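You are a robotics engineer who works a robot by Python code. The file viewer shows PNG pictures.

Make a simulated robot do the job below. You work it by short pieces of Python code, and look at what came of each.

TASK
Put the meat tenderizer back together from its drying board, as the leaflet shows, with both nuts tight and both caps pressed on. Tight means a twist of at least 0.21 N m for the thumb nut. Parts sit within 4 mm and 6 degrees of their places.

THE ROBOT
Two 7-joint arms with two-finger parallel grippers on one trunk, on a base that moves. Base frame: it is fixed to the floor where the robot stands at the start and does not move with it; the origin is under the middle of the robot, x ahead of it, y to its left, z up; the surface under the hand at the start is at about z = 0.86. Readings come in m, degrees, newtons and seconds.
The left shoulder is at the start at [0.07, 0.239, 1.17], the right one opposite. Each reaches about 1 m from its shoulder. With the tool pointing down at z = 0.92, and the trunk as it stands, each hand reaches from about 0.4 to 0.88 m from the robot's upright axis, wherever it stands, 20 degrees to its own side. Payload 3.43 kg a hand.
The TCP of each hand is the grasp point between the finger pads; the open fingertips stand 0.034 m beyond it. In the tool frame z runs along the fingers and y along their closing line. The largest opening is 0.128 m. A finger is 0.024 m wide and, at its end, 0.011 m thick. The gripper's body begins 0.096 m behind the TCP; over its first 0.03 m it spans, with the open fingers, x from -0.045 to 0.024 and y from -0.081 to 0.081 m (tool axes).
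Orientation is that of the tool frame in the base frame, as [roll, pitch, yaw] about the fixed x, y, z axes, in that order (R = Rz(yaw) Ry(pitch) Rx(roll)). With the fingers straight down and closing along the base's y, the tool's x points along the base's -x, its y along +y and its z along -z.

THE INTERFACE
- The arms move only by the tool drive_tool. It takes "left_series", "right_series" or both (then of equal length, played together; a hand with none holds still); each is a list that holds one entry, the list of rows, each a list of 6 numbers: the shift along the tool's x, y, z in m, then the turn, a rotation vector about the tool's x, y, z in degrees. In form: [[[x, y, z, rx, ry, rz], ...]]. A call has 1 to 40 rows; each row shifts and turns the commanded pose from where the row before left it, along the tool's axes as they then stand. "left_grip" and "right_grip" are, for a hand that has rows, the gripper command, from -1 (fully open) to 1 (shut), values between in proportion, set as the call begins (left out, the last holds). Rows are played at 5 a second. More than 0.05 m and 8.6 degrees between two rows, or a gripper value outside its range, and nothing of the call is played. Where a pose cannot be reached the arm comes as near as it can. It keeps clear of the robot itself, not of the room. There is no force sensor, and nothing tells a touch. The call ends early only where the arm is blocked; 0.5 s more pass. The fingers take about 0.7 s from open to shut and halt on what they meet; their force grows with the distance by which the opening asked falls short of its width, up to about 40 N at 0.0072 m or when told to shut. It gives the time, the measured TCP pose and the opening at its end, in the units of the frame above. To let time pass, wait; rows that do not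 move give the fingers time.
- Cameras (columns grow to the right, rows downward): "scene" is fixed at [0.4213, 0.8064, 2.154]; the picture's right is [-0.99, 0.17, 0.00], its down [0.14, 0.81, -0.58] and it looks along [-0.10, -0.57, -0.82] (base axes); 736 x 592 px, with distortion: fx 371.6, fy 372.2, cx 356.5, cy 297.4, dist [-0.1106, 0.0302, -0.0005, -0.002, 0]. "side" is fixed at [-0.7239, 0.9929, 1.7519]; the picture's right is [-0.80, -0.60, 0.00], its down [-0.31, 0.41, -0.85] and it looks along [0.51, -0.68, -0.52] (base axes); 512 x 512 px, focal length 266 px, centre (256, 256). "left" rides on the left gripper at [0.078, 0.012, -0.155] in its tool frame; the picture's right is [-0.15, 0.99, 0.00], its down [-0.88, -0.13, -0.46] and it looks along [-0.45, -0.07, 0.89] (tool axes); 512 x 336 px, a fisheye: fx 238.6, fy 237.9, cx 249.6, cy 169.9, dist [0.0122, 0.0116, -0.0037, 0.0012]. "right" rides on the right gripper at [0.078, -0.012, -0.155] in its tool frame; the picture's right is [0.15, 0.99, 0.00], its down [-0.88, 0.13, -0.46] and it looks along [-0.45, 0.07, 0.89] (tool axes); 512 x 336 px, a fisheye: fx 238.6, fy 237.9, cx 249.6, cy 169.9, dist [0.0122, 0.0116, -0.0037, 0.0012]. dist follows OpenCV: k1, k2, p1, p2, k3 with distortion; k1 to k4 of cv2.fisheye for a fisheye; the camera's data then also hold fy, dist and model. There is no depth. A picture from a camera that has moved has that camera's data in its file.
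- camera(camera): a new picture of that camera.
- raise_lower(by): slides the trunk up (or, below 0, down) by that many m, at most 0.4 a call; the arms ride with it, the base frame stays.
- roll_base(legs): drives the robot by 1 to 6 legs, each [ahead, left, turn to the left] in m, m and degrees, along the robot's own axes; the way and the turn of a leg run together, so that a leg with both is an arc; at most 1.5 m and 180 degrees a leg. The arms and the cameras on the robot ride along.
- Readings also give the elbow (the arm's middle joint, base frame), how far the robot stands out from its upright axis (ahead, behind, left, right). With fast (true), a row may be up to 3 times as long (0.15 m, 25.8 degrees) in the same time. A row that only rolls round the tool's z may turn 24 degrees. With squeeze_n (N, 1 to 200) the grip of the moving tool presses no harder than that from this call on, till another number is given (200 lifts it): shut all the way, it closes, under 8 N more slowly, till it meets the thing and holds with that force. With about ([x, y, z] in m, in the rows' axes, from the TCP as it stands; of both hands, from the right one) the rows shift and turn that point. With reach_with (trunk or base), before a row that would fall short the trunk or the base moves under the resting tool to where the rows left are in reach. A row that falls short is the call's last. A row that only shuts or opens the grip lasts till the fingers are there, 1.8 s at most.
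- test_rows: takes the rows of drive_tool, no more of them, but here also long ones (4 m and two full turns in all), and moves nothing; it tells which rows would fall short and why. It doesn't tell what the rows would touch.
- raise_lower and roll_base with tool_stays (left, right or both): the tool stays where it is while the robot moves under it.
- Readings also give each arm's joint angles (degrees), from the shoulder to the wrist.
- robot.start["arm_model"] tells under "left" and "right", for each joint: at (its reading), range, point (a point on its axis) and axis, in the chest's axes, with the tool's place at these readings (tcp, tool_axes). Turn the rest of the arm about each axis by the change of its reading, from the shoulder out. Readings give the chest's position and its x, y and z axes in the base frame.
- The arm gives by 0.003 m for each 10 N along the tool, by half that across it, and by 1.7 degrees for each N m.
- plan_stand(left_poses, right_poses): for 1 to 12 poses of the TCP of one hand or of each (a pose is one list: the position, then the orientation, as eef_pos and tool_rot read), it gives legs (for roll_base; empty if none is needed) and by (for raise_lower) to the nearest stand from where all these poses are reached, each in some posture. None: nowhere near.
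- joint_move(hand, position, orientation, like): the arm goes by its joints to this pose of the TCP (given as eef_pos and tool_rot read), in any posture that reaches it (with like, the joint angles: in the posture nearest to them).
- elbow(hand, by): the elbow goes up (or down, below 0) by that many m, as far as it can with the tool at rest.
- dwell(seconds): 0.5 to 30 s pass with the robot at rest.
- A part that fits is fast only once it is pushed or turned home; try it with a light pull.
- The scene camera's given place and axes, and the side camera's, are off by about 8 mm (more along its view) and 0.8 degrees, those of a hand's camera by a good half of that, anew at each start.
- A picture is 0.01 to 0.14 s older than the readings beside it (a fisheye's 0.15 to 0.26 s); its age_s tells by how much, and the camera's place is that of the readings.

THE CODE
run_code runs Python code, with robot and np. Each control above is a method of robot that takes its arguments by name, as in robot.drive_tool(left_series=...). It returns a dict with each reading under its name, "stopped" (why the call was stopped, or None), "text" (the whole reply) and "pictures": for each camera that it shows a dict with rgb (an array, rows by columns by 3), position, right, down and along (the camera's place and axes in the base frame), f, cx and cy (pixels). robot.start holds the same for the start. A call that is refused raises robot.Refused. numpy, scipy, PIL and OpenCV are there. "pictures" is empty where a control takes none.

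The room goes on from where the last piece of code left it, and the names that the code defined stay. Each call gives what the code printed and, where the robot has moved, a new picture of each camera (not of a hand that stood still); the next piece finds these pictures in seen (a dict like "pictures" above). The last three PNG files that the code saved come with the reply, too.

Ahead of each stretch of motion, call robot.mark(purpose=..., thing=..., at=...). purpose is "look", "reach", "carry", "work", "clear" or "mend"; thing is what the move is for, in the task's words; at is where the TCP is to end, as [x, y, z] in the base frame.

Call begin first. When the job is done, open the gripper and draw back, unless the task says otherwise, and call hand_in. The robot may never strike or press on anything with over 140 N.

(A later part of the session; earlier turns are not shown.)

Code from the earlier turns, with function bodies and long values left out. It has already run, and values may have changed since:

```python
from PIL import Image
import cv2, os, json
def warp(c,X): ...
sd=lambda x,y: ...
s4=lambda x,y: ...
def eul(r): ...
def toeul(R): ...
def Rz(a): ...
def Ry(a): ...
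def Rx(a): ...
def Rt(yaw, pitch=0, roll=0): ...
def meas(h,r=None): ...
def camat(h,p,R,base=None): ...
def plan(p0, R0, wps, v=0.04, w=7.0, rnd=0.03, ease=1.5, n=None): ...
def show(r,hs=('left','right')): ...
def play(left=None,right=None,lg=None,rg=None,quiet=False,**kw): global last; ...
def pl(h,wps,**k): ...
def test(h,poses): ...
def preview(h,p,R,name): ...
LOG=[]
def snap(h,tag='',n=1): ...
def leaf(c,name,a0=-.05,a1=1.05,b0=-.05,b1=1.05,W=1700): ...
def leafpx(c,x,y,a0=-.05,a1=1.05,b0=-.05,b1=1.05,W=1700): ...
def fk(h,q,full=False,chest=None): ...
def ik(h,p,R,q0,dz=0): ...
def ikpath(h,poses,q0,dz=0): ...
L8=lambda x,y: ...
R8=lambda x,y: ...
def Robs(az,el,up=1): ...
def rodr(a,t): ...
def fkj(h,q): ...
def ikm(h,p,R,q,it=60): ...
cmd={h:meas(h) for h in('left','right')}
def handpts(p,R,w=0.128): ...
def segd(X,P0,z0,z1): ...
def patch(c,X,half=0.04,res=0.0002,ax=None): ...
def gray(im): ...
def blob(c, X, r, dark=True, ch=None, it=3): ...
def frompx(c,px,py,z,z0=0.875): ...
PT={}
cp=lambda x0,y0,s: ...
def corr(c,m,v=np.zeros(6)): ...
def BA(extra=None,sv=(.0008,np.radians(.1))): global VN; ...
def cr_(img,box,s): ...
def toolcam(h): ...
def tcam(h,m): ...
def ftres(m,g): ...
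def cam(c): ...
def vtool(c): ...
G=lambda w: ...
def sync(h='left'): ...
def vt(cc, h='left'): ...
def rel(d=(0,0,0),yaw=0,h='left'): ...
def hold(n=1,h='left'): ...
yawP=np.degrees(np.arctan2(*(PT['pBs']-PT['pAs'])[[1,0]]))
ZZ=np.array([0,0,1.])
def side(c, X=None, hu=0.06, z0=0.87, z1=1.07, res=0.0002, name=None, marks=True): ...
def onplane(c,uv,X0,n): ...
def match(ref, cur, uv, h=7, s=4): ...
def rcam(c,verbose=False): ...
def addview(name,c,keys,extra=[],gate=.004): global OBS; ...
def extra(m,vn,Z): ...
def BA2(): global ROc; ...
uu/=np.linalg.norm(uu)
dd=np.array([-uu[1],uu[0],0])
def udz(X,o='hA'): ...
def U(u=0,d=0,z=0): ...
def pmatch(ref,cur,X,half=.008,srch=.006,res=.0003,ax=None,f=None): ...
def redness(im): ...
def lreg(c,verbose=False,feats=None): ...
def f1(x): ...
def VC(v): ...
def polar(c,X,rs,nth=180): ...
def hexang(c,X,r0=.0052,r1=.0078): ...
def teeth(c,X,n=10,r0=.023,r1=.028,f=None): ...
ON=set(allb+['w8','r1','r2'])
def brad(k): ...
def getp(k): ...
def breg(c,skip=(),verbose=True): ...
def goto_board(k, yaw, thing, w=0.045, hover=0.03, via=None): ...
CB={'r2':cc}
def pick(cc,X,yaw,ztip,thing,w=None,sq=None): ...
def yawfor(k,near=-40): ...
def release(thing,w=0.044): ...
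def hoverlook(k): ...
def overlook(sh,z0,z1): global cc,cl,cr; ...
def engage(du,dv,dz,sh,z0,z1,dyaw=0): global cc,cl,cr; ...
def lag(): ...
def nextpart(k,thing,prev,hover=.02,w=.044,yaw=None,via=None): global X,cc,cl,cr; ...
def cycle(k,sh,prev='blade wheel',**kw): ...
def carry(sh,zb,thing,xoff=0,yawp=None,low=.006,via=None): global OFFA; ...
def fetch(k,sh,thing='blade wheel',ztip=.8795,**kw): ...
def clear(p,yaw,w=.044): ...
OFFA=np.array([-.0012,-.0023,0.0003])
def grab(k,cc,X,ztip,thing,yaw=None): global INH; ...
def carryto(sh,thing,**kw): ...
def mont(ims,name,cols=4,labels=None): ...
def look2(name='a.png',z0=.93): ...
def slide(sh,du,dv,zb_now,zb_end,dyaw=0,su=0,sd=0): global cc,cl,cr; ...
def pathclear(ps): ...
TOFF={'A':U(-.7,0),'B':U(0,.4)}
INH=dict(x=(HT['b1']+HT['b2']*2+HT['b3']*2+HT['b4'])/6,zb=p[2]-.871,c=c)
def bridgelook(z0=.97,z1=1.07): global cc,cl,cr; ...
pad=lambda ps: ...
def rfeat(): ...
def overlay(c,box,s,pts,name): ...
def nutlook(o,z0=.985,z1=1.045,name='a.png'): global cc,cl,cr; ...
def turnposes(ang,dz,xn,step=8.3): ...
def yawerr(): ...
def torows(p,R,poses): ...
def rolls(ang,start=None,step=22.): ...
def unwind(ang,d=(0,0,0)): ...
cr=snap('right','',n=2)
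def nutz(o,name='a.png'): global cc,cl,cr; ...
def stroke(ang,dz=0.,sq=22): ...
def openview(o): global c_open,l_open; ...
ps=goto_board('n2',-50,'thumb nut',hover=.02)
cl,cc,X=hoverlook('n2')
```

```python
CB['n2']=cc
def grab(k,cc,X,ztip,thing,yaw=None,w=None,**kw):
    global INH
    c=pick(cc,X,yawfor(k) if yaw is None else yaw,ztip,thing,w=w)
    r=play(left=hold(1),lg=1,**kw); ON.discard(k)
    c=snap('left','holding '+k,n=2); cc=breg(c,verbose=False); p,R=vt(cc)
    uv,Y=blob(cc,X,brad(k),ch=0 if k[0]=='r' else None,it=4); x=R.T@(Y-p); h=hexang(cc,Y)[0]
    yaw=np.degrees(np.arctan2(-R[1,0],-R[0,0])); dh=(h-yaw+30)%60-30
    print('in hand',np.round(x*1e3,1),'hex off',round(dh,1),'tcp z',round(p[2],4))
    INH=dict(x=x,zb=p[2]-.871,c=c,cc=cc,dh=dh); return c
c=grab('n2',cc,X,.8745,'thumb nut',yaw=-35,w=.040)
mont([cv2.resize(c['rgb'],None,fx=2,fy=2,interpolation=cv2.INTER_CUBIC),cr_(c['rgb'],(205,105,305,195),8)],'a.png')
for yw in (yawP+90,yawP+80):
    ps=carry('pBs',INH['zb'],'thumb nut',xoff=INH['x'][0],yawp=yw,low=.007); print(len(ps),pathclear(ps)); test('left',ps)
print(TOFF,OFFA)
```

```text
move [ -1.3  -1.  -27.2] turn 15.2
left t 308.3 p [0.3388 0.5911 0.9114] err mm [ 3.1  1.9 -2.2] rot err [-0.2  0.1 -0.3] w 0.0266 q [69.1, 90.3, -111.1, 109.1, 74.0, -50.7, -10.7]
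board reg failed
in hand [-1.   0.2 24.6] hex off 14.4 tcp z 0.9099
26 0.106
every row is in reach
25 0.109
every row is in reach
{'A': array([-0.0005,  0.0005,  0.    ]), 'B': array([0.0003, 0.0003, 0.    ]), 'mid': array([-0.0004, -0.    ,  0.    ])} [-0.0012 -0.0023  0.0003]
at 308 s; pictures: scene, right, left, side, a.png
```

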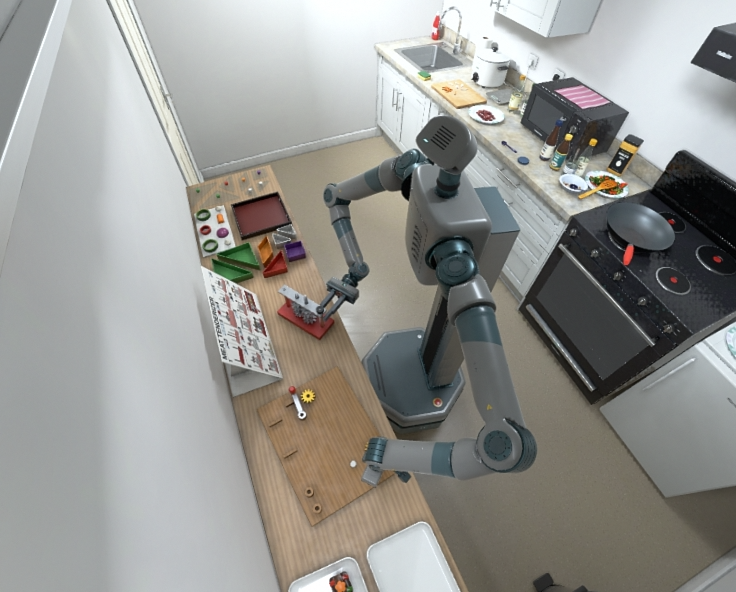

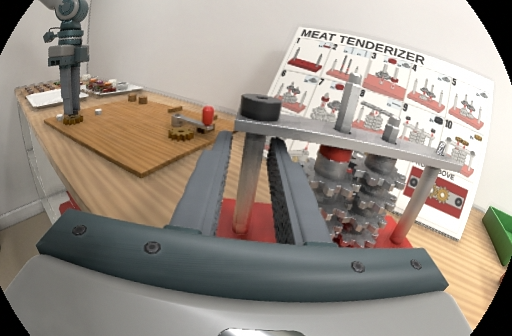

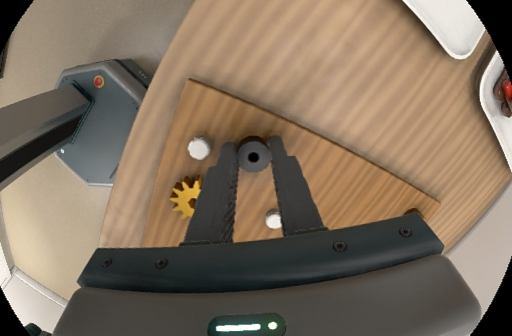

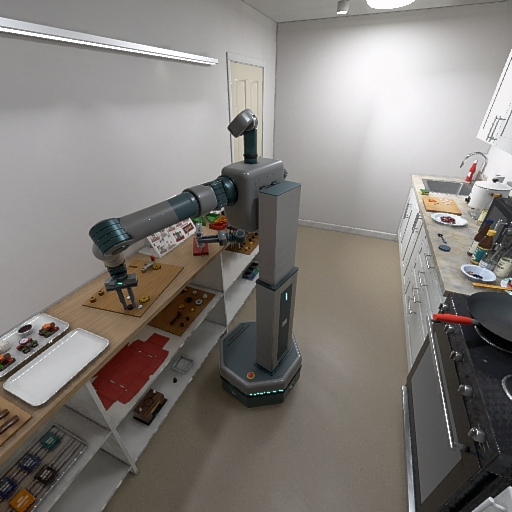

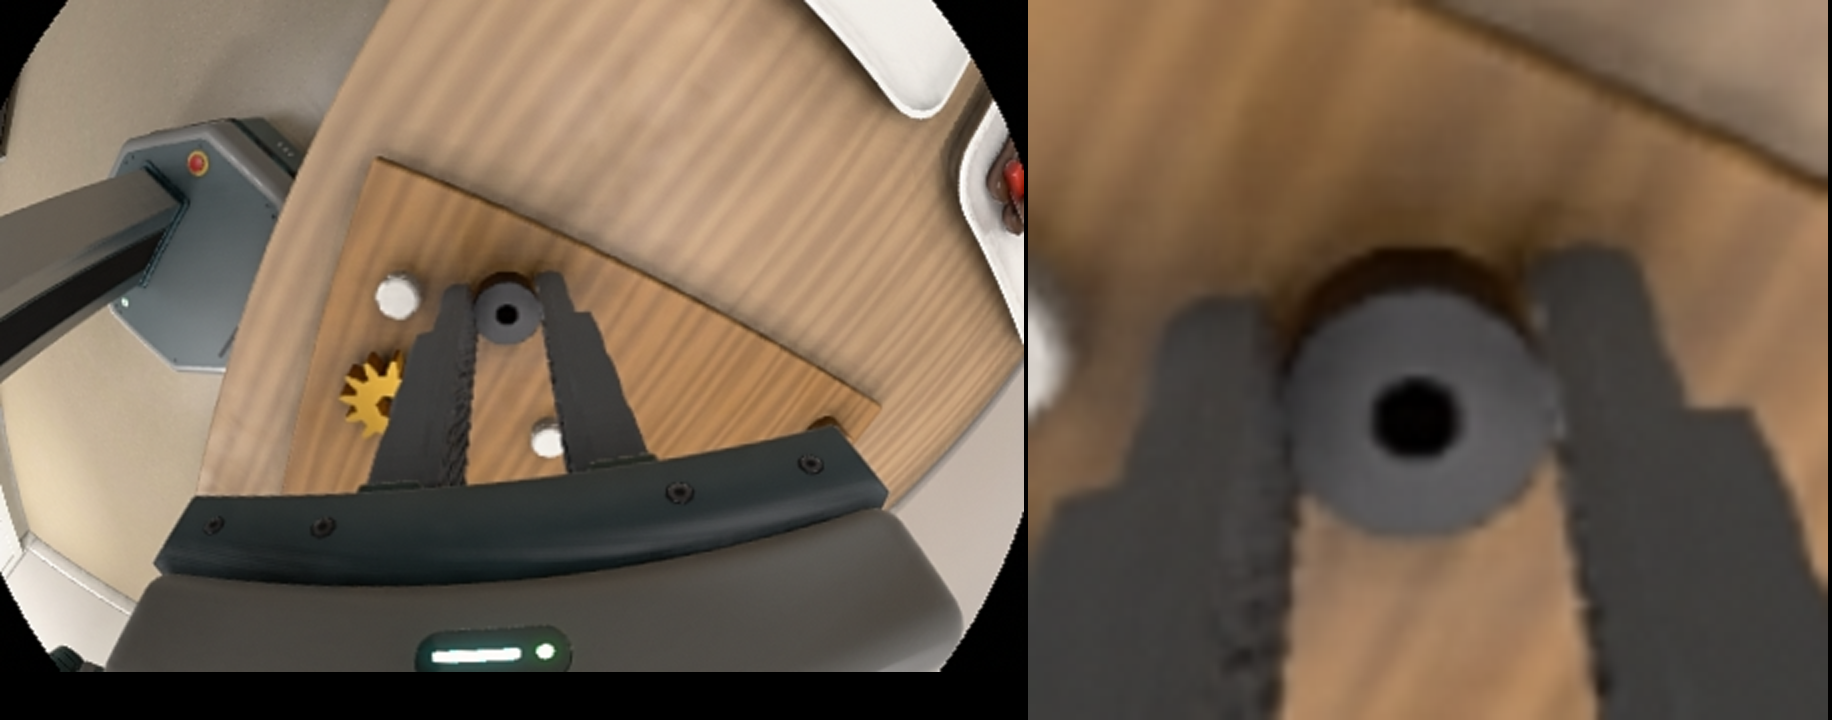

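```python
for c in LOG:
    if c['h']=='left' and c['tag'] in('over B','over A','bridge','nut'): print(c['i'],c['tag'],np.round(c['cp'],3),round(toeul(c['cR'])[2]-180,1),c['q'])
t=PT['pBs']*[1,1,0]+[0,0,1.036]
print([pathclear([(t,Rt(a))]) for a in range(-180,180,30)])
for yw in (47,37,27):
    ps=carry('pBs',INH['zb'],'thumb nut',xoff=INH['x'][0],yawp=yw,low=.007); r=robot.test_rows(left_series=[torows(*cmd['left'],ps)]); print(yw,r['text'],[k for k in r])
```

```text
39 over A [ 0.506 -0.021  1.09 ] -42.6 [74.4, 14.5, -81.0, 108.5, 76.8, -99.2, 48.8]
41 over A [ 0.504 -0.02   1.07 ] -42.6 [73.4, 14.9, -82.8, 108.3, 75.3, -97.4, 48.5]
49 over B [ 0.537 -0.05   1.068] -42.6 [74.5, 10.6, -83.2, 99.6, 75.1, -96.0, 44.1]
57 over A [ 0.504 -0.02   1.091] -42.6 [75.3, 14.8, -82.3, 109.3, 77.4, -98.1, 49.7]
65 over B [ 0.538 -0.051  1.066] -42.6 [73.9, 10.7, -83.2, 99.1, 74.7, -95.7, 43.7]
73 over A [ 0.505 -0.02   1.09 ] -42.6 [74.9, 14.8, -81.9, 109.0, 77.1, -98.4, 49.1]
81 over B [ 0.538 -0.051  1.066] -42.6 [74.4, 10.6, -83.8, 99.4, 75.1, -95.4, 44.3]
89 over A [ 0.509 -0.02   1.092] -42.6 [77.2, 14.9, -82.8, 108.4, 79.0, -97.1, 48.9]
97 over A [ 0.506 -0.021  1.086] -54.1 [77.4, 15.0, -84.5, 108.6, 78.9, -95.7, 37.6]
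107 over B [ 0.537 -0.05   1.067] -42.6 [75.1, 10.6, -84.5, 99.0, 75.7, -94.6, 43.9]
119 bridge [ 0.521 -0.036  1.085] -42.2 [76.2, 12.6, -84.0, 104.2, 77.3, -95.9, 47.5]
121 bridge [ 0.522 -0.035  1.057] -42.3 [75.0, 12.9, -86.2, 103.4, 75.6, -93.5, 46.7]
123 bridge [ 0.522 -0.037  1.046] -42.3 [74.2, 12.7, -86.8, 102.8, 74.6, -92.9, 46.5]
125 bridge [ 0.522 -0.037  1.023] -42.3 [72.5, 12.7, -87.9, 101.7, 72.5, -91.5, 45.7]
131 nut [0.457 0.026 1.053] -312.6 [69.7, 21.0, -82.9, 120.1, 73.0, -98.9, 143.4]
133 nut [0.457 0.024 1.048] -312.6 [68.9, 21.0, -83.5, 119.5, 71.9, -98.3, 142.9]
135 nut [0.457 0.024 1.04 ] -312.6 [68.3, 21.0, -83.9, 119.2, 71.0, -97.9, 142.7]
137 nut [0.456 0.023 1.037] -132.6 [82.7, 20.1, -100.6, 118.9, 77.4, -82.1, -32.6]
139 nut [0.456 0.023 1.037] -132.6 [82.7, 20.1, -100.6, 118.9, 77.4, -82.1, -32.6]
141 nut [0.456 0.024 1.036] -257.6 [89.7, 18.5, -109.4, 118.9, 79.8, -73.0, -156.2]
147 nut [0.456 0.024 1.036] -257.6 [90.7, 18.2, -110.2, 119.1, 80.4, -72.3, -155.9]
151 nut [0.456 0.024 1.036] -257.6 [91.1, 18.2, -111.1, 119.3, 80.1, -71.2, -155.5]
155 nut [0.456 0.024 1.036] -257.6 [91.0, 18.1, -111.2, 119.1, 80.2, -71.2, -155.6]
159 nut [0.456 0.024 1.036] -172.6 [86.4, 19.7, -105.4, 119.3, 78.1, -77.0, -70.9]
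161 nut [0.456 0.024 1.036] -188.6 [87.2, 19.4, -106.3, 119.4, 78.3, -76.1, -86.5]
[np.float64(0.13), np.float64(0.128), np.float64(0.122), np.float64(0.126), np.float64(0.125), np.float64(0.122), np.float64(0.13), np.float64(0.128), np.float64(0.122), np.float64(0.126), np.float64(0.125), np.float64(0.122)]
47 every row is in reach ['stopped', 'text', 'every row is in reach', 'pictures']
37 every row is in reach ['stopped', 'text', 'every row is in reach', 'pictures']
27 every row is in reach ['stopped', 'text', 'every row is in reach', 'pictures']
at 308 s; pictures: scene, side
```

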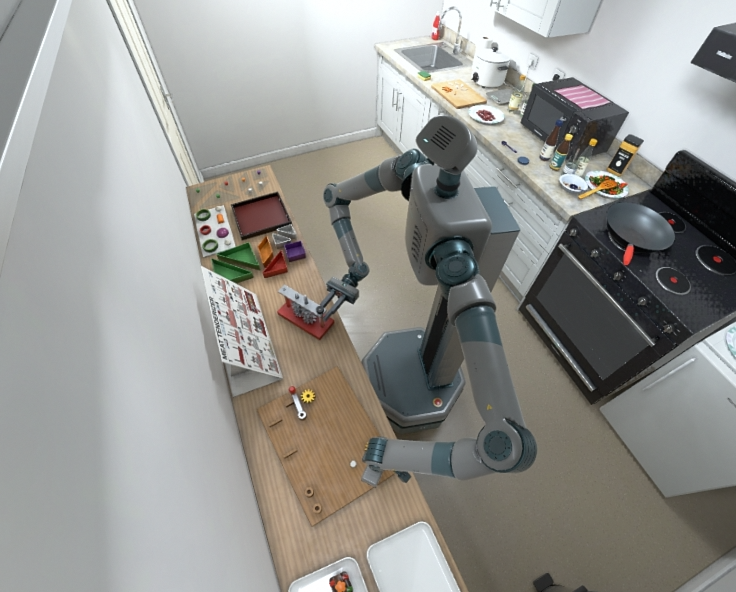

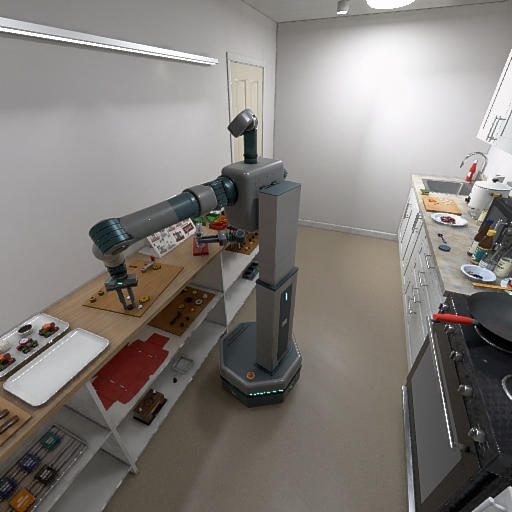

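```python
YB=68
ps=carry('pBs',INH['zb'],'thumb nut',xoff=INH['x'][0],yawp=YB,low=.007); print(len(ps),pathclear(ps))
t=robot.test_rows(left_series=[torows(*cmd['left'],ps)])['text']; assert t.startswith('every'),t
play(left=ps)
def rview(c,X,hu,z0,z1,res=.0001,g=.7):
    # upright plane through X, square to the right camera's line of sight
    cc=rcam(c); X=np.array(X,float)*[1,1,0]; n=(X-cc['position'])*[1,1,0]; n/=np.linalg.norm(n); u=np.array([n[1],-n[0],0])
    us=np.arange(-hu,hu+1e-9,res);zs=np.arange(z1,z0-1e-9,-res)
    im=warp(cc,X+us[None,:,None]*u+zs[:,None,None]*ZZ); im=np.clip((im/255.)**g*255,0,255).astype(np.uint8)
    for z in np.arange(np.ceil(z0*100)/100,z1,0.01):
        r=int(round((z1-z)/res)); cv2.line(im,(0,r),(8,r),(0,0,255),1); cv2.putText(im,'%.2f'%z,(10,r+4),0,0.35,(0,0,255),1)
    x=int(round(hu/res))
    for y in range(0,im.shape[0],20): cv2.line(im,(x,y),(x,y+3),(0,255,0),1)
    rview.u=u; return im
def lview(c,X,hu,z0,z1,res=.0001,g=.7):
    cc=cam(c); X=np.array(X,float)*[1,1,0]; n=(X-cc['position'])*[1,1,0]; n/=np.linalg.norm(n); u=np.array([n[1],-n[0],0])
    us=np.arange(-hu,hu+1e-9,res);zs=np.arange(z1,z0-1e-9,-res)
    im=warp(cc,X+us[None,:,None]*u+zs[:,None,None]*ZZ); im=np.clip((im/255.)**g*255,0,255).astype(np.uint8)
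    x=int(round(hu/res))
    for y in range(0,im.shape[0],20): cv2.line(im,(x,y),(x,y+3),(0,255,0),1)
    lview.u=u; return im
def partlook(o,z0=.985,z1=1.045,box=(205,95,305,195),name='a.png'):
    global cl,cr,cc
    cl=snap('left','part',n=3);cr=snap('right','',n=3); cc=cam(cl); p,R=vt(cc)
    print('part',udz(p+R@INH['x'],o),'yaw',round((toeul(R)[2])%360-180,1),'lag',round(lag(),1))
    im=rview(cr,PT[o],.035,z0,z1); print('rview right dir (u,d)',np.round([rview.u@uu,rview.u@dd],2))
    mont([im,cr_(cl['rgb'],box,8)],name)
partlook('pBs')
```

```text
29 0.105
left t 315.5 p [ 0.582  -0.0941  1.0513] err mm [-3.1  1.3 -2.6] rot err [-0.4 -0.2 -0.5] w 0.0266 q [81.0, 3.6, -93.4, 84.1, 81.1, -84.8, 148.7]
part [  -2.7    2.3 1026.7] yaw 67.7 lag -2.6
right reg 15 [-0.3 -0.  -0.7] [0.05 0.18 0.09] max res 2.83
rview right dir (u,d) [ 0.69 -0.72]
at 316 s; pictures: scene, right, left, side, a.png
```

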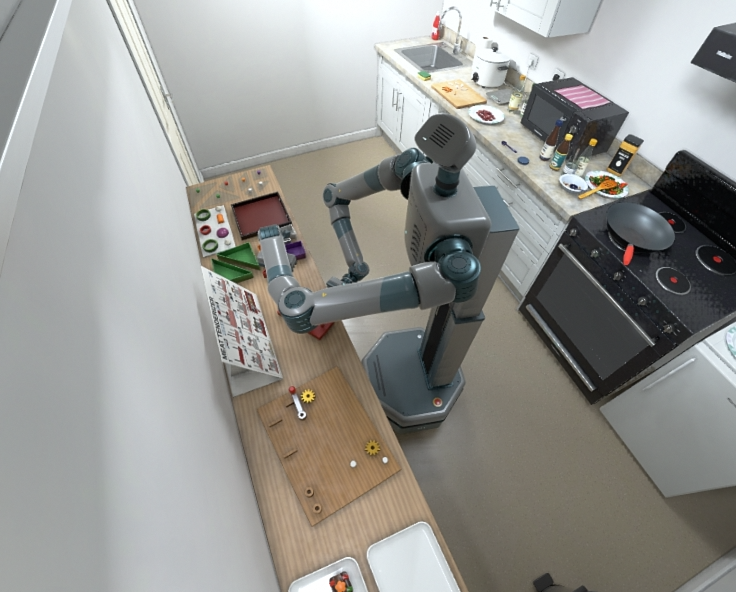

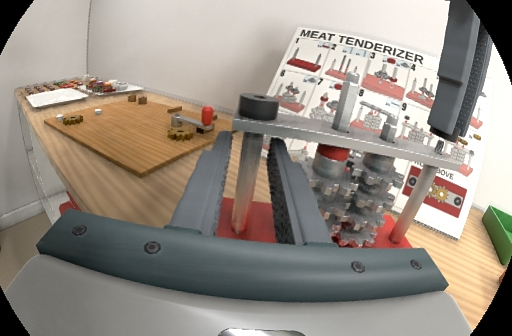

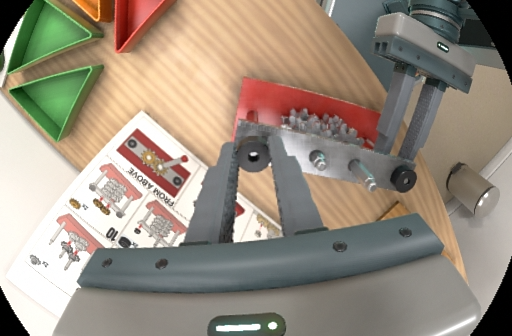

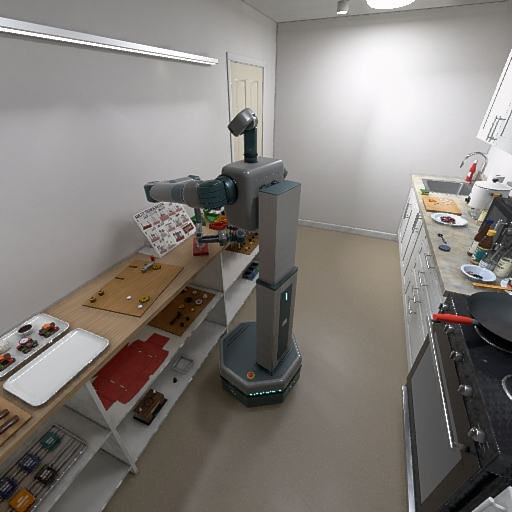

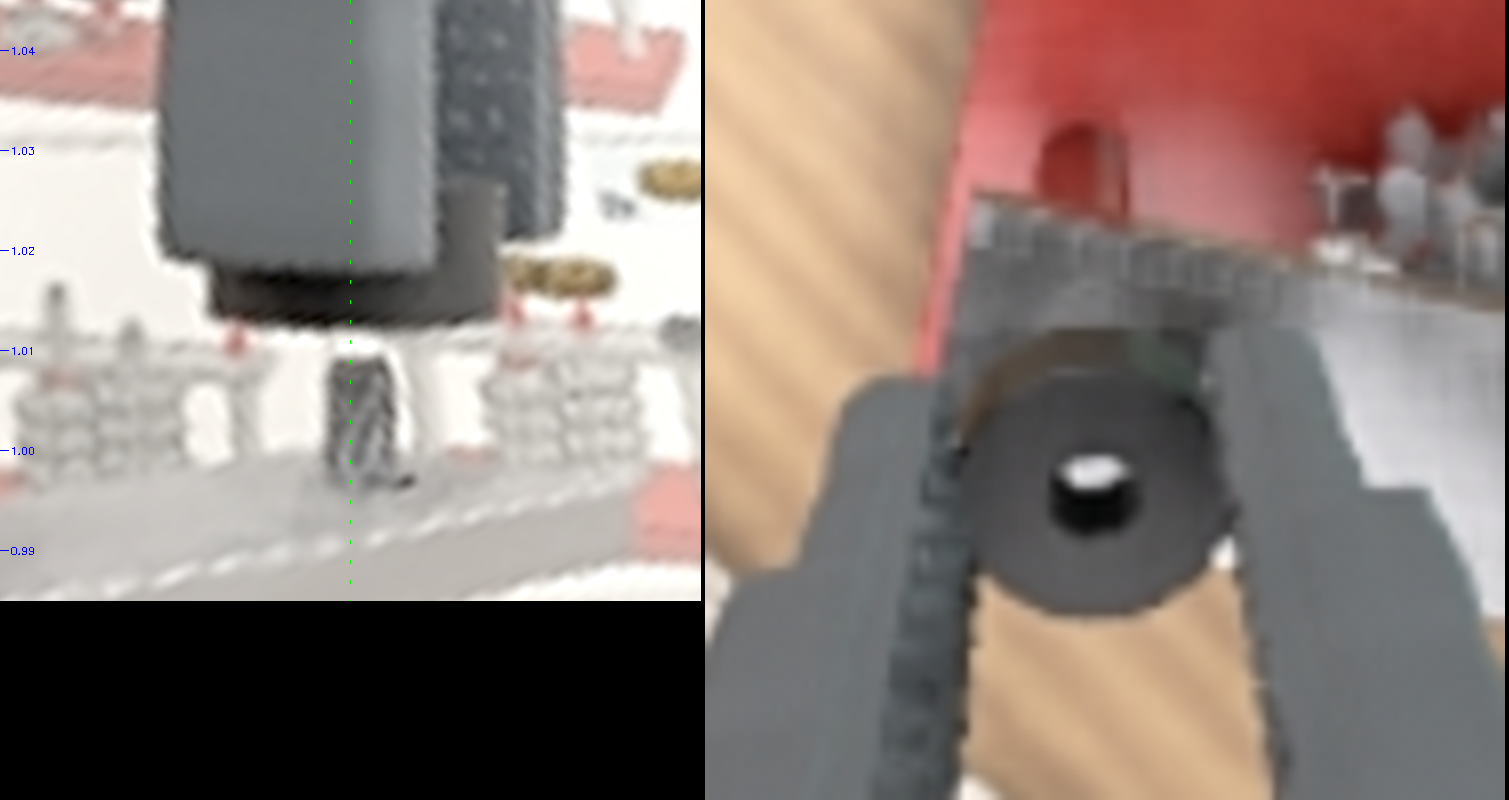

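```python
def uview(cc,z,u0,u1,d0,d1,o='mid',res=.0002,name=None,pts=()):
    # level plane at z in assembly axes: right = u, up = d
    us=np.arange(u0,u1,res); ds=np.arange(d1,d0,-res); X0=PT[o]*[1,1,0]+[0,0,z]
    im=warp(cc,X0+us[None,:,None]*uu+ds[:,None,None]*dd).copy()
    for P in pts:
        a=(P-X0); cv2.drawMarker(im,(int(round((a@uu-u0)/res)),int(round((d1-a@dd)/res))),(0,255,0),cv2.MARKER_CROSS,9,1)
    if name: Image.fromarray(im).save(name)
    return im
pts=[PT[k] for k in('hA','hB','pAs','pBs')]
a=uview(cc,.996,-.125,.125,-.035,.035,res=.00014,pts=pts)
b=uview(cam(LOG[139]),.996,-.125,.125,-.035,.035,res=.00014,pts=pts)
c_=uview(cam(LOG[125]),.996,-.125,.125,-.035,.035,res=.00014,pts=pts)
Image.fromarray(np.vstack([a,b,c_])).save('a.png')
```

```text
at 316 s; pictures: a.png
```

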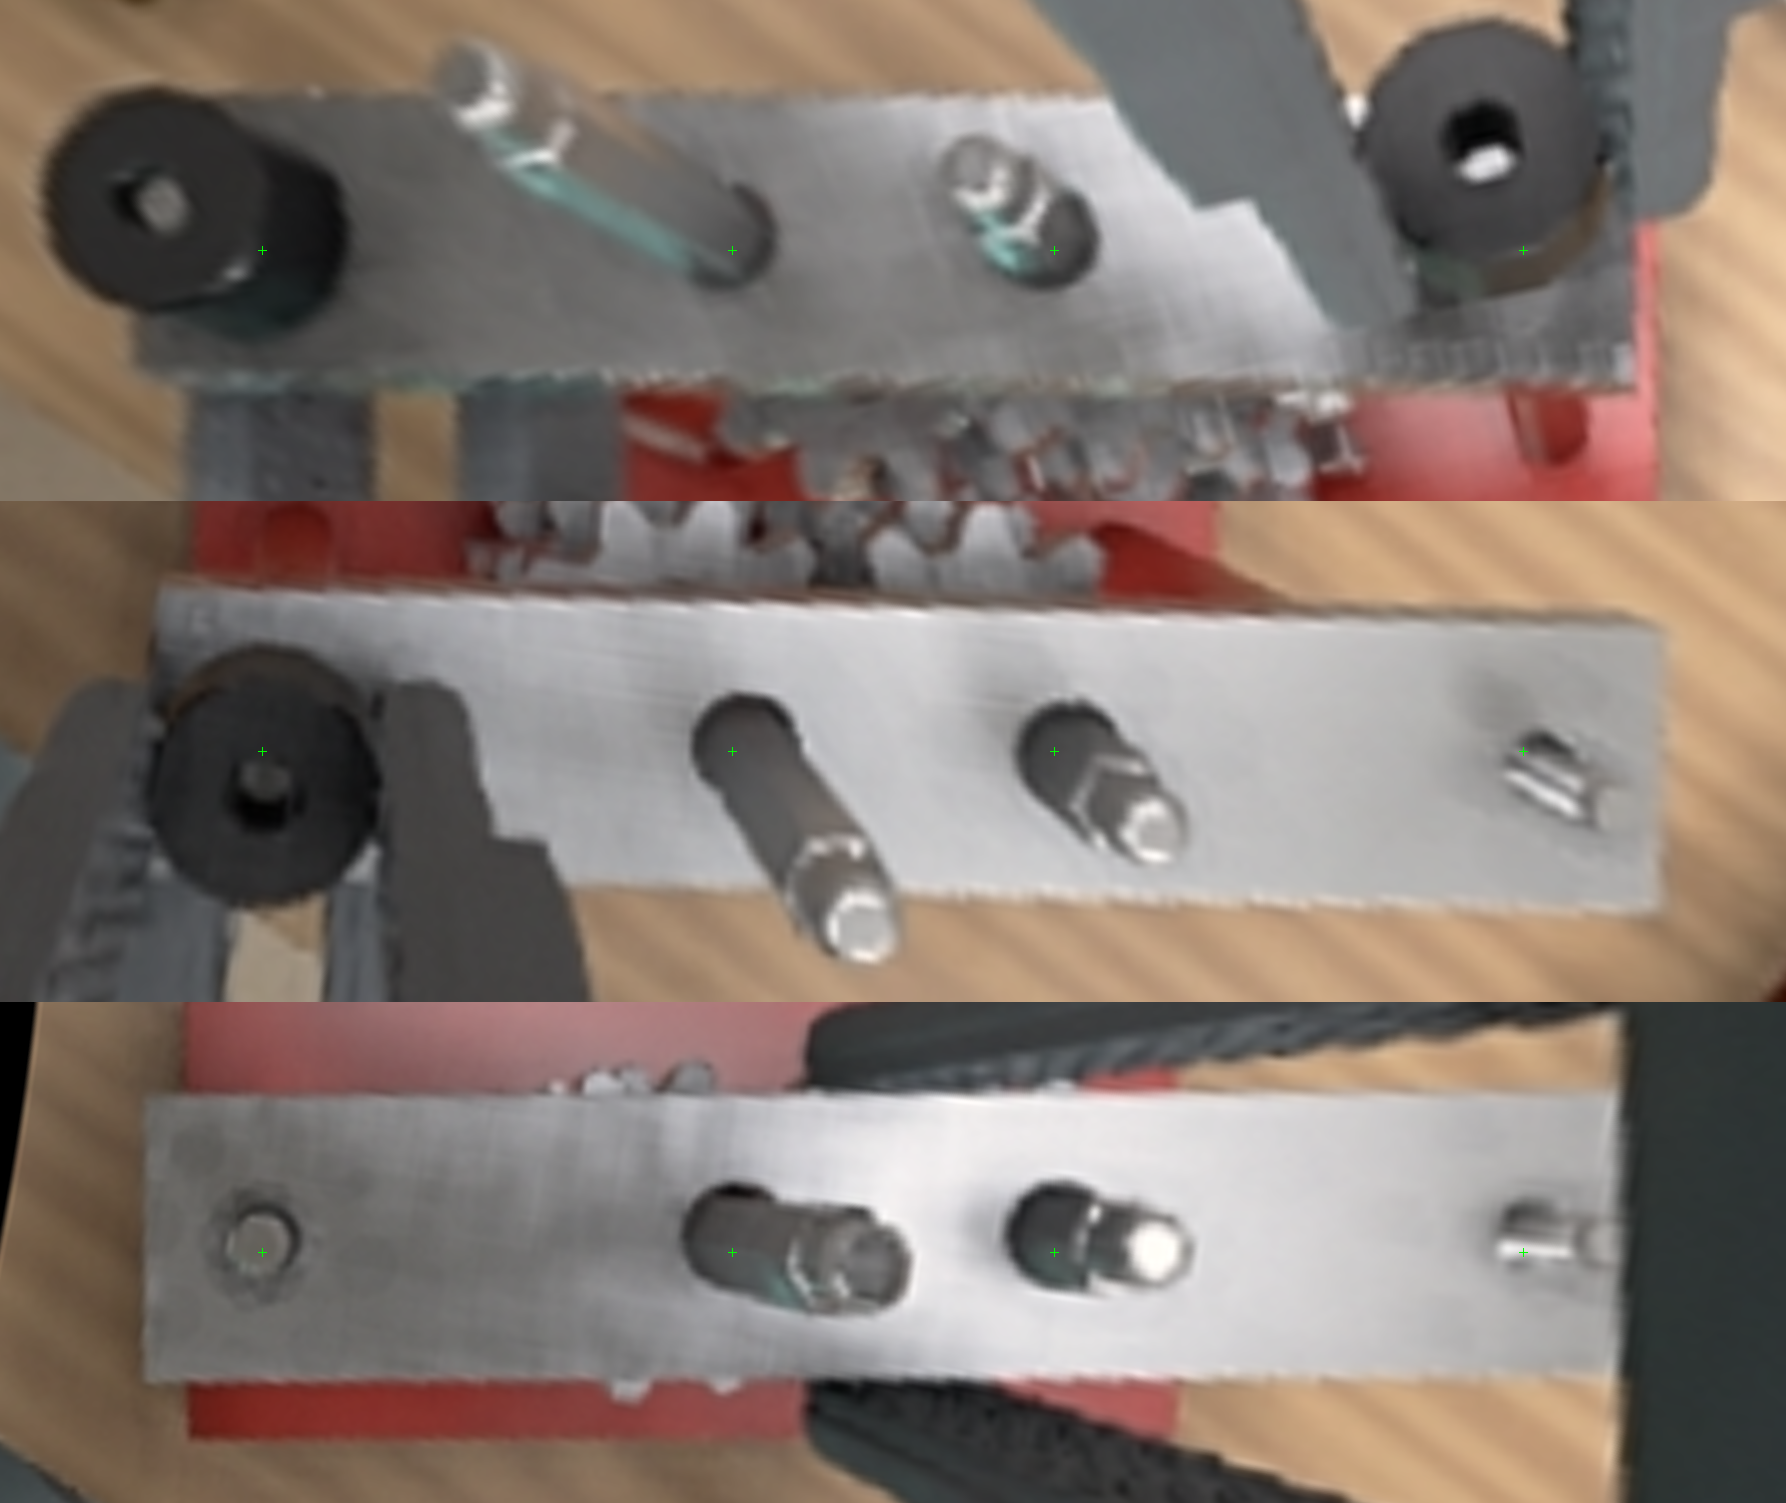

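```python
ps=pl('left',[rel(U(1.8,0.2,-1.5)),rel(U(1.8,0.2,-7))],v=0.0025,rnd=.001)
print(len(ps))
r=play(left=ps,right=hold(1,'right'),rg=1)
partlook('pBs')
```

```text
5
left t 317.4 p [ 0.5843 -0.0963  1.0448] err mm [-2.2  0.1 -2.1] rot err [-0.4 -0.  -0.6] w 0.0266 q [80.5, 3.4, -93.5, 83.5, 80.7, -84.4, 148.3]
right t 317.4 p [0.4378 0.0059 0.9654] err mm [-0.6 -0.9  2. ] rot err [ 0.   0.  -0.2] w 0.0158 q [46.0, 35.2, -117.4, 114.0, -76.4, -57.7, -62.1]
part [  -0.3    1.9 1021.9] yaw 67.6 lag -2.1
right reg 14 [-0.1 -0.3 -0.8] [-0.03  0.38  0.13] max res 1.57
rview right dir (u,d) [ 0.69 -0.72]
at 317 s; pictures: scene, right, left, side, a.png
```

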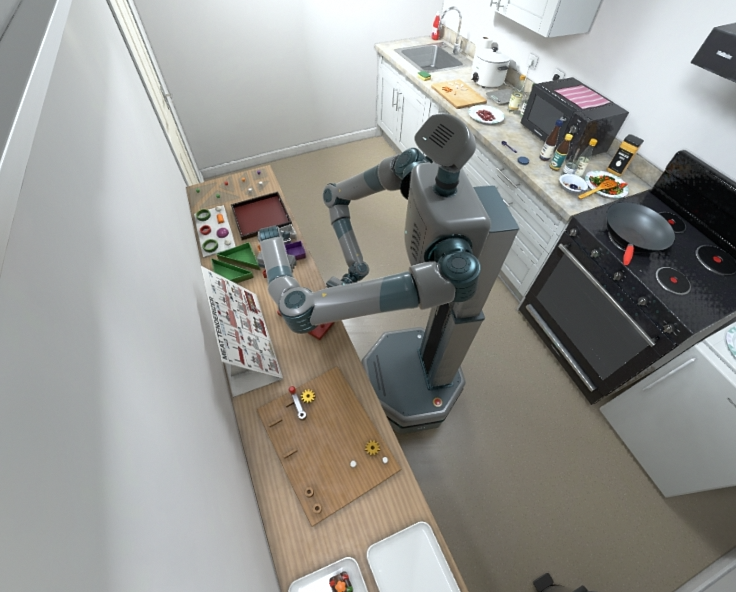

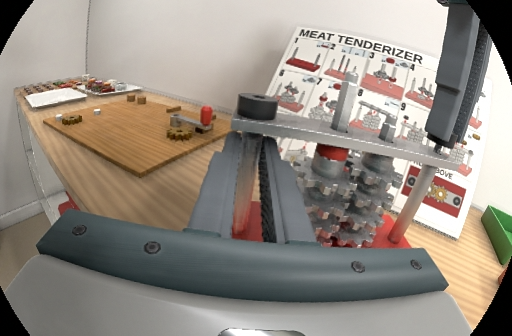

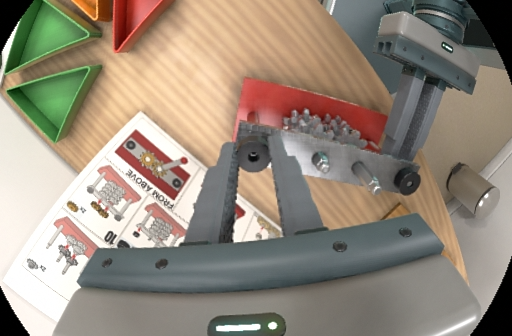

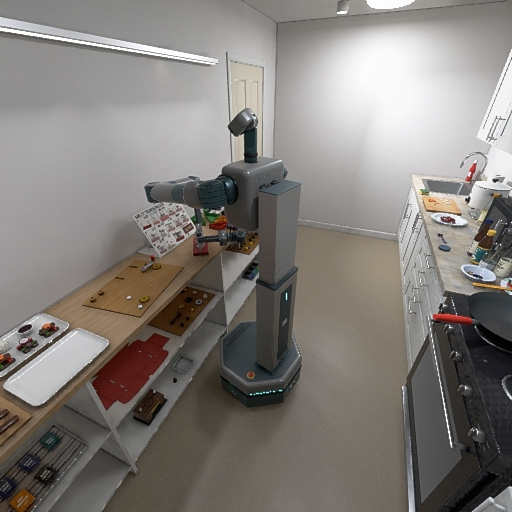

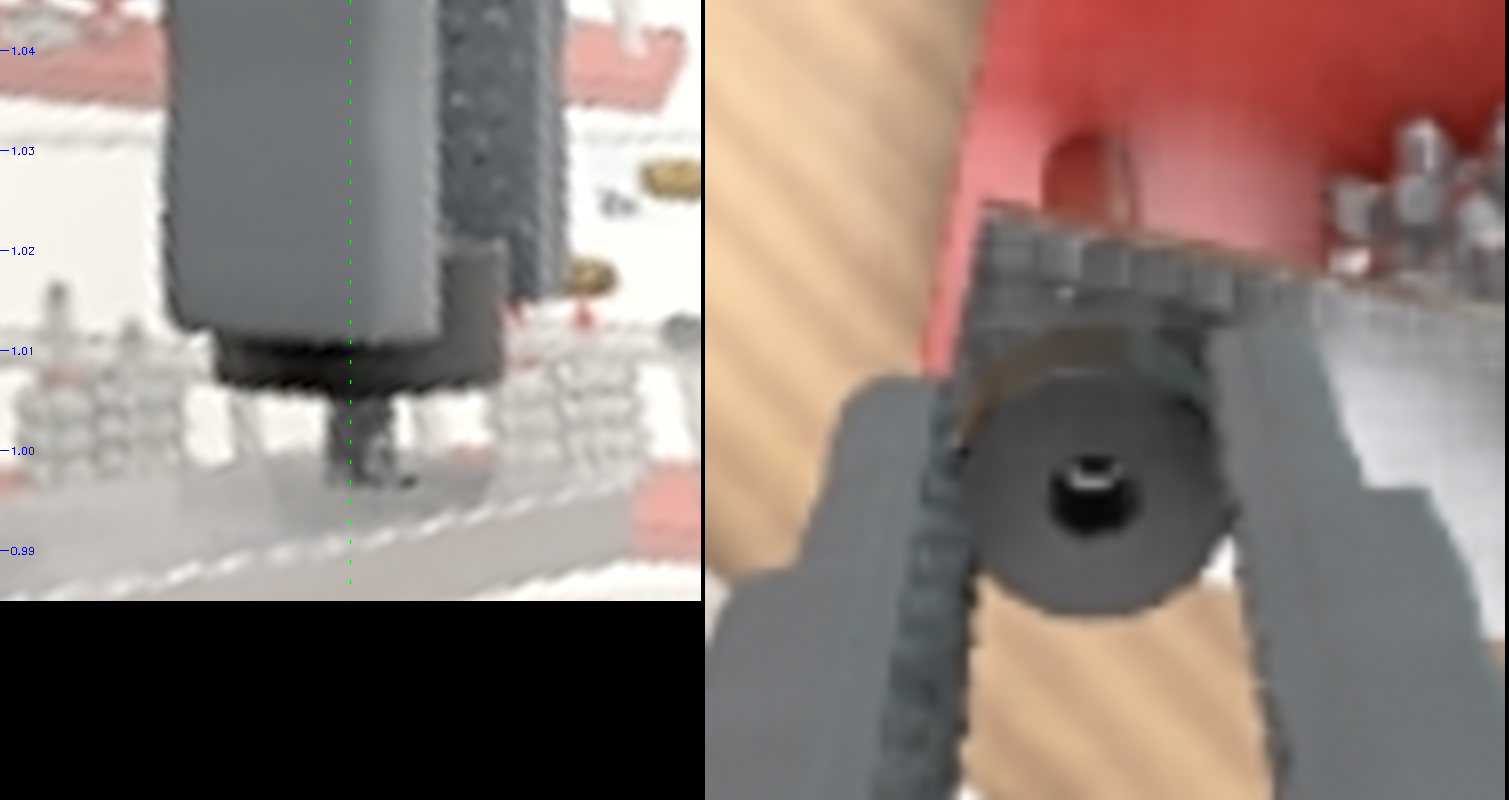

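```python
robot.mark(purpose='work',thing='thumb nut',at=[*PT['pBs'][:2],1.036])
ps=pl('left',[rel(U(0.3,0,-6.2))],v=0.003); ps=ps+rolls(-310,ps[-1])
test('left',ps)
r=play(left=ps,squeeze_n=24); print('yawerr',round(yawerr(),2))
partlook('pBs')
```

```text
every row is in reach
left t 322.0 p [ 0.5859 -0.0969  1.0398] err mm [-0.8 -0.3 -0.9] rot err [-0.3 -0.3 -0.5] w 0.0268 q [85.8, 2.5, -102.2, 83.1, 86.9, -76.7, -161.1]
yawerr -0.5
part [   0.3    1.2 1014.8] yaw 117.7 lag -0.9
right reg 13 [-0.  -0.3 -0.9] [-0.03  0.35  0.12] max res 1.54
rview right dir (u,d) [ 0.69 -0.72]
at 322 s; pictures: scene, right, left, side, a.png
```

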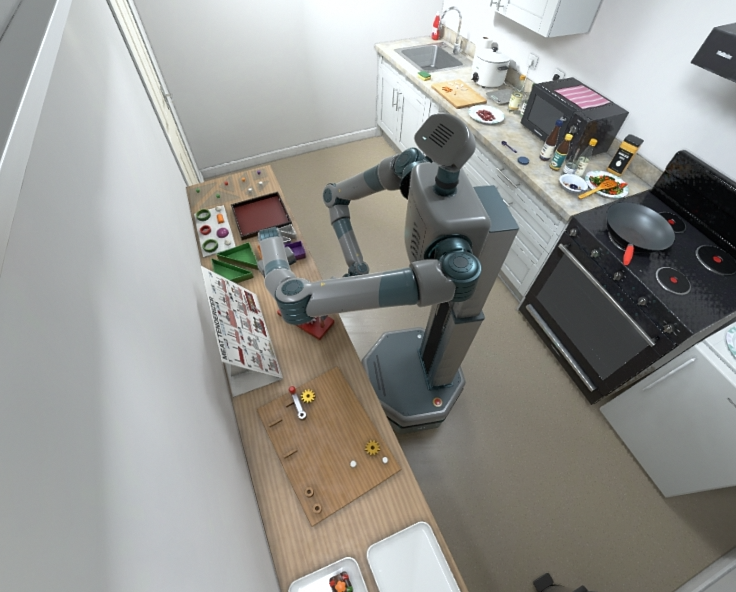

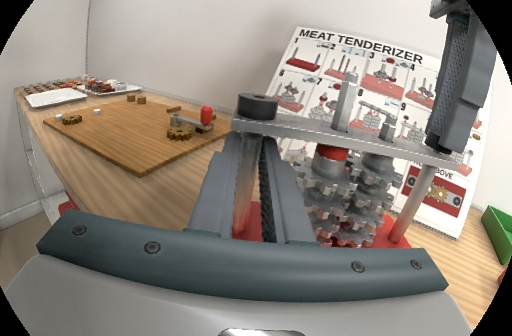

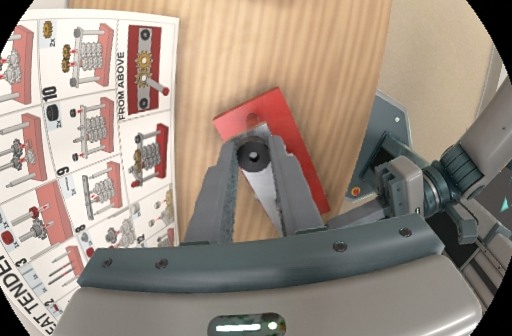

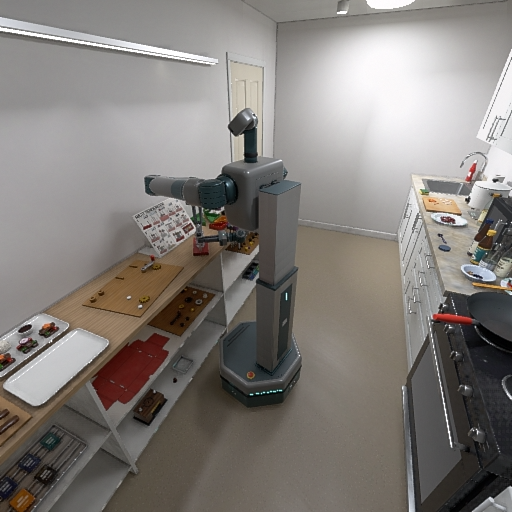

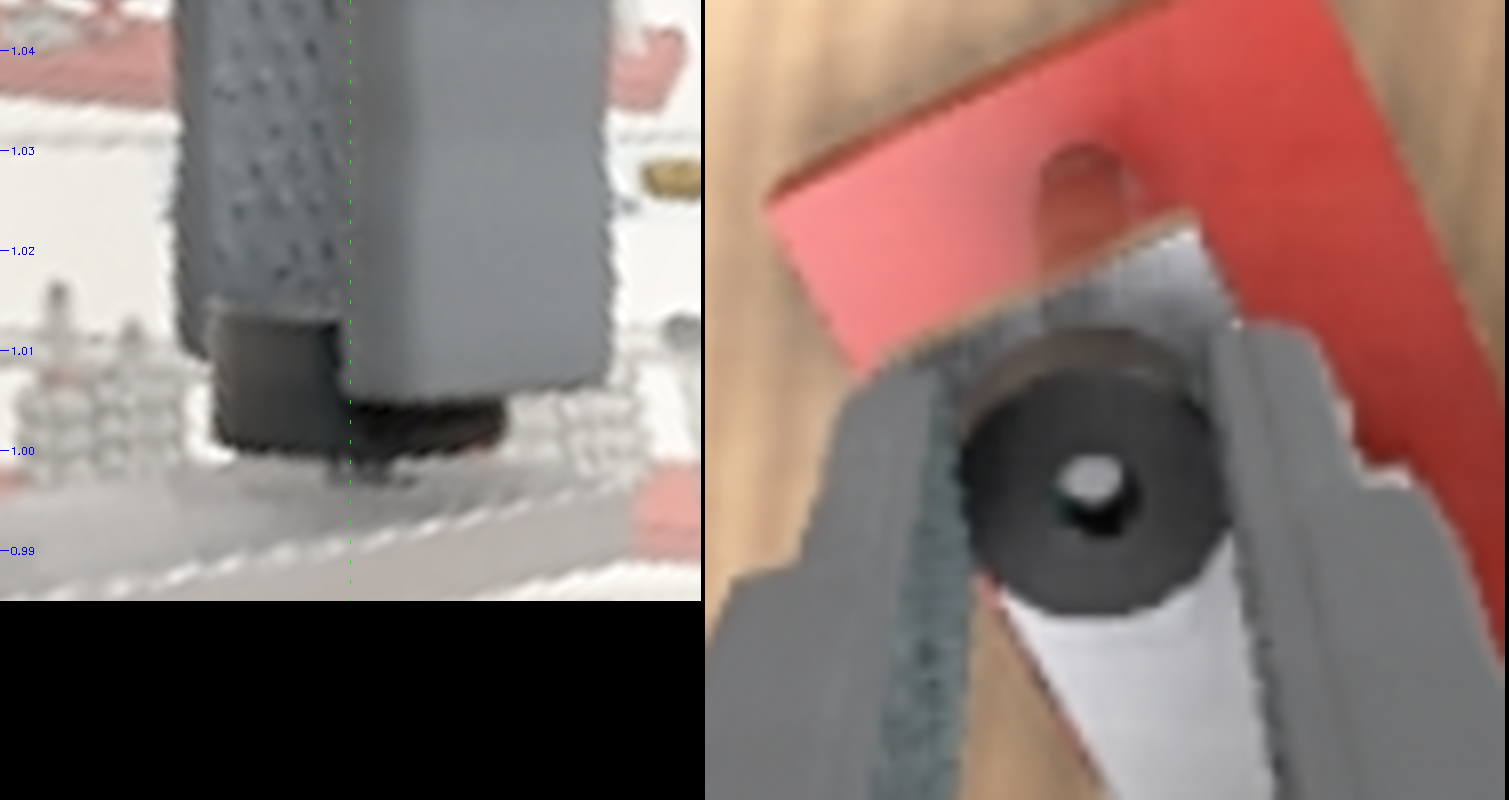

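```python
OV=[]
def openview(o):
    c=snap('right','open',n=3); l=snap('left','open',n=2)
    OV.append(rview(c,PT[o],.022,.985,1.022,res=.0001,g=.6)); Image.fromarray(np.hstack(OV[-4:])).save('b.png')
unwind(315,(0,0,-.002)); openview('pBs')
r=stroke(-315,-.001); print('yawerr',round(yawerr(),2)); partlook('pBs')
```

```text
left t 326.4 p [ 0.5852 -0.0961  1.0379] err mm [-1.5  0.5 -0.8] rot err [ 0.1  0.2 -0.1] w 0.0407 q [80.0, 3.1, -93.8, 82.8, 80.5, -84.4, 153.3]
right reg 15 [-0.2 -0.3 -0.7] [-0.02  0.38  0.12] max res 1.71
left t 331.3 p [ 0.5849 -0.0947  1.0366] err mm [-1.8  1.9 -1.1] rot err [-0.  -0.1 -0.5] w 0.0272 q [86.4, 2.4, -102.7, 83.2, 87.5, -76.6, -161.0]
yawerr -0.5
part [  -1.5    1.4 1011.8] yaw 117.6 lag -1.1
right reg 15 [-0.2 -0.3 -0.6] [-0.03  0.41  0.13] max res 1.84
rview right dir (u,d) [ 0.69 -0.72]
at 331 s; pictures: scene, right, left, side, b.png, a.png
```

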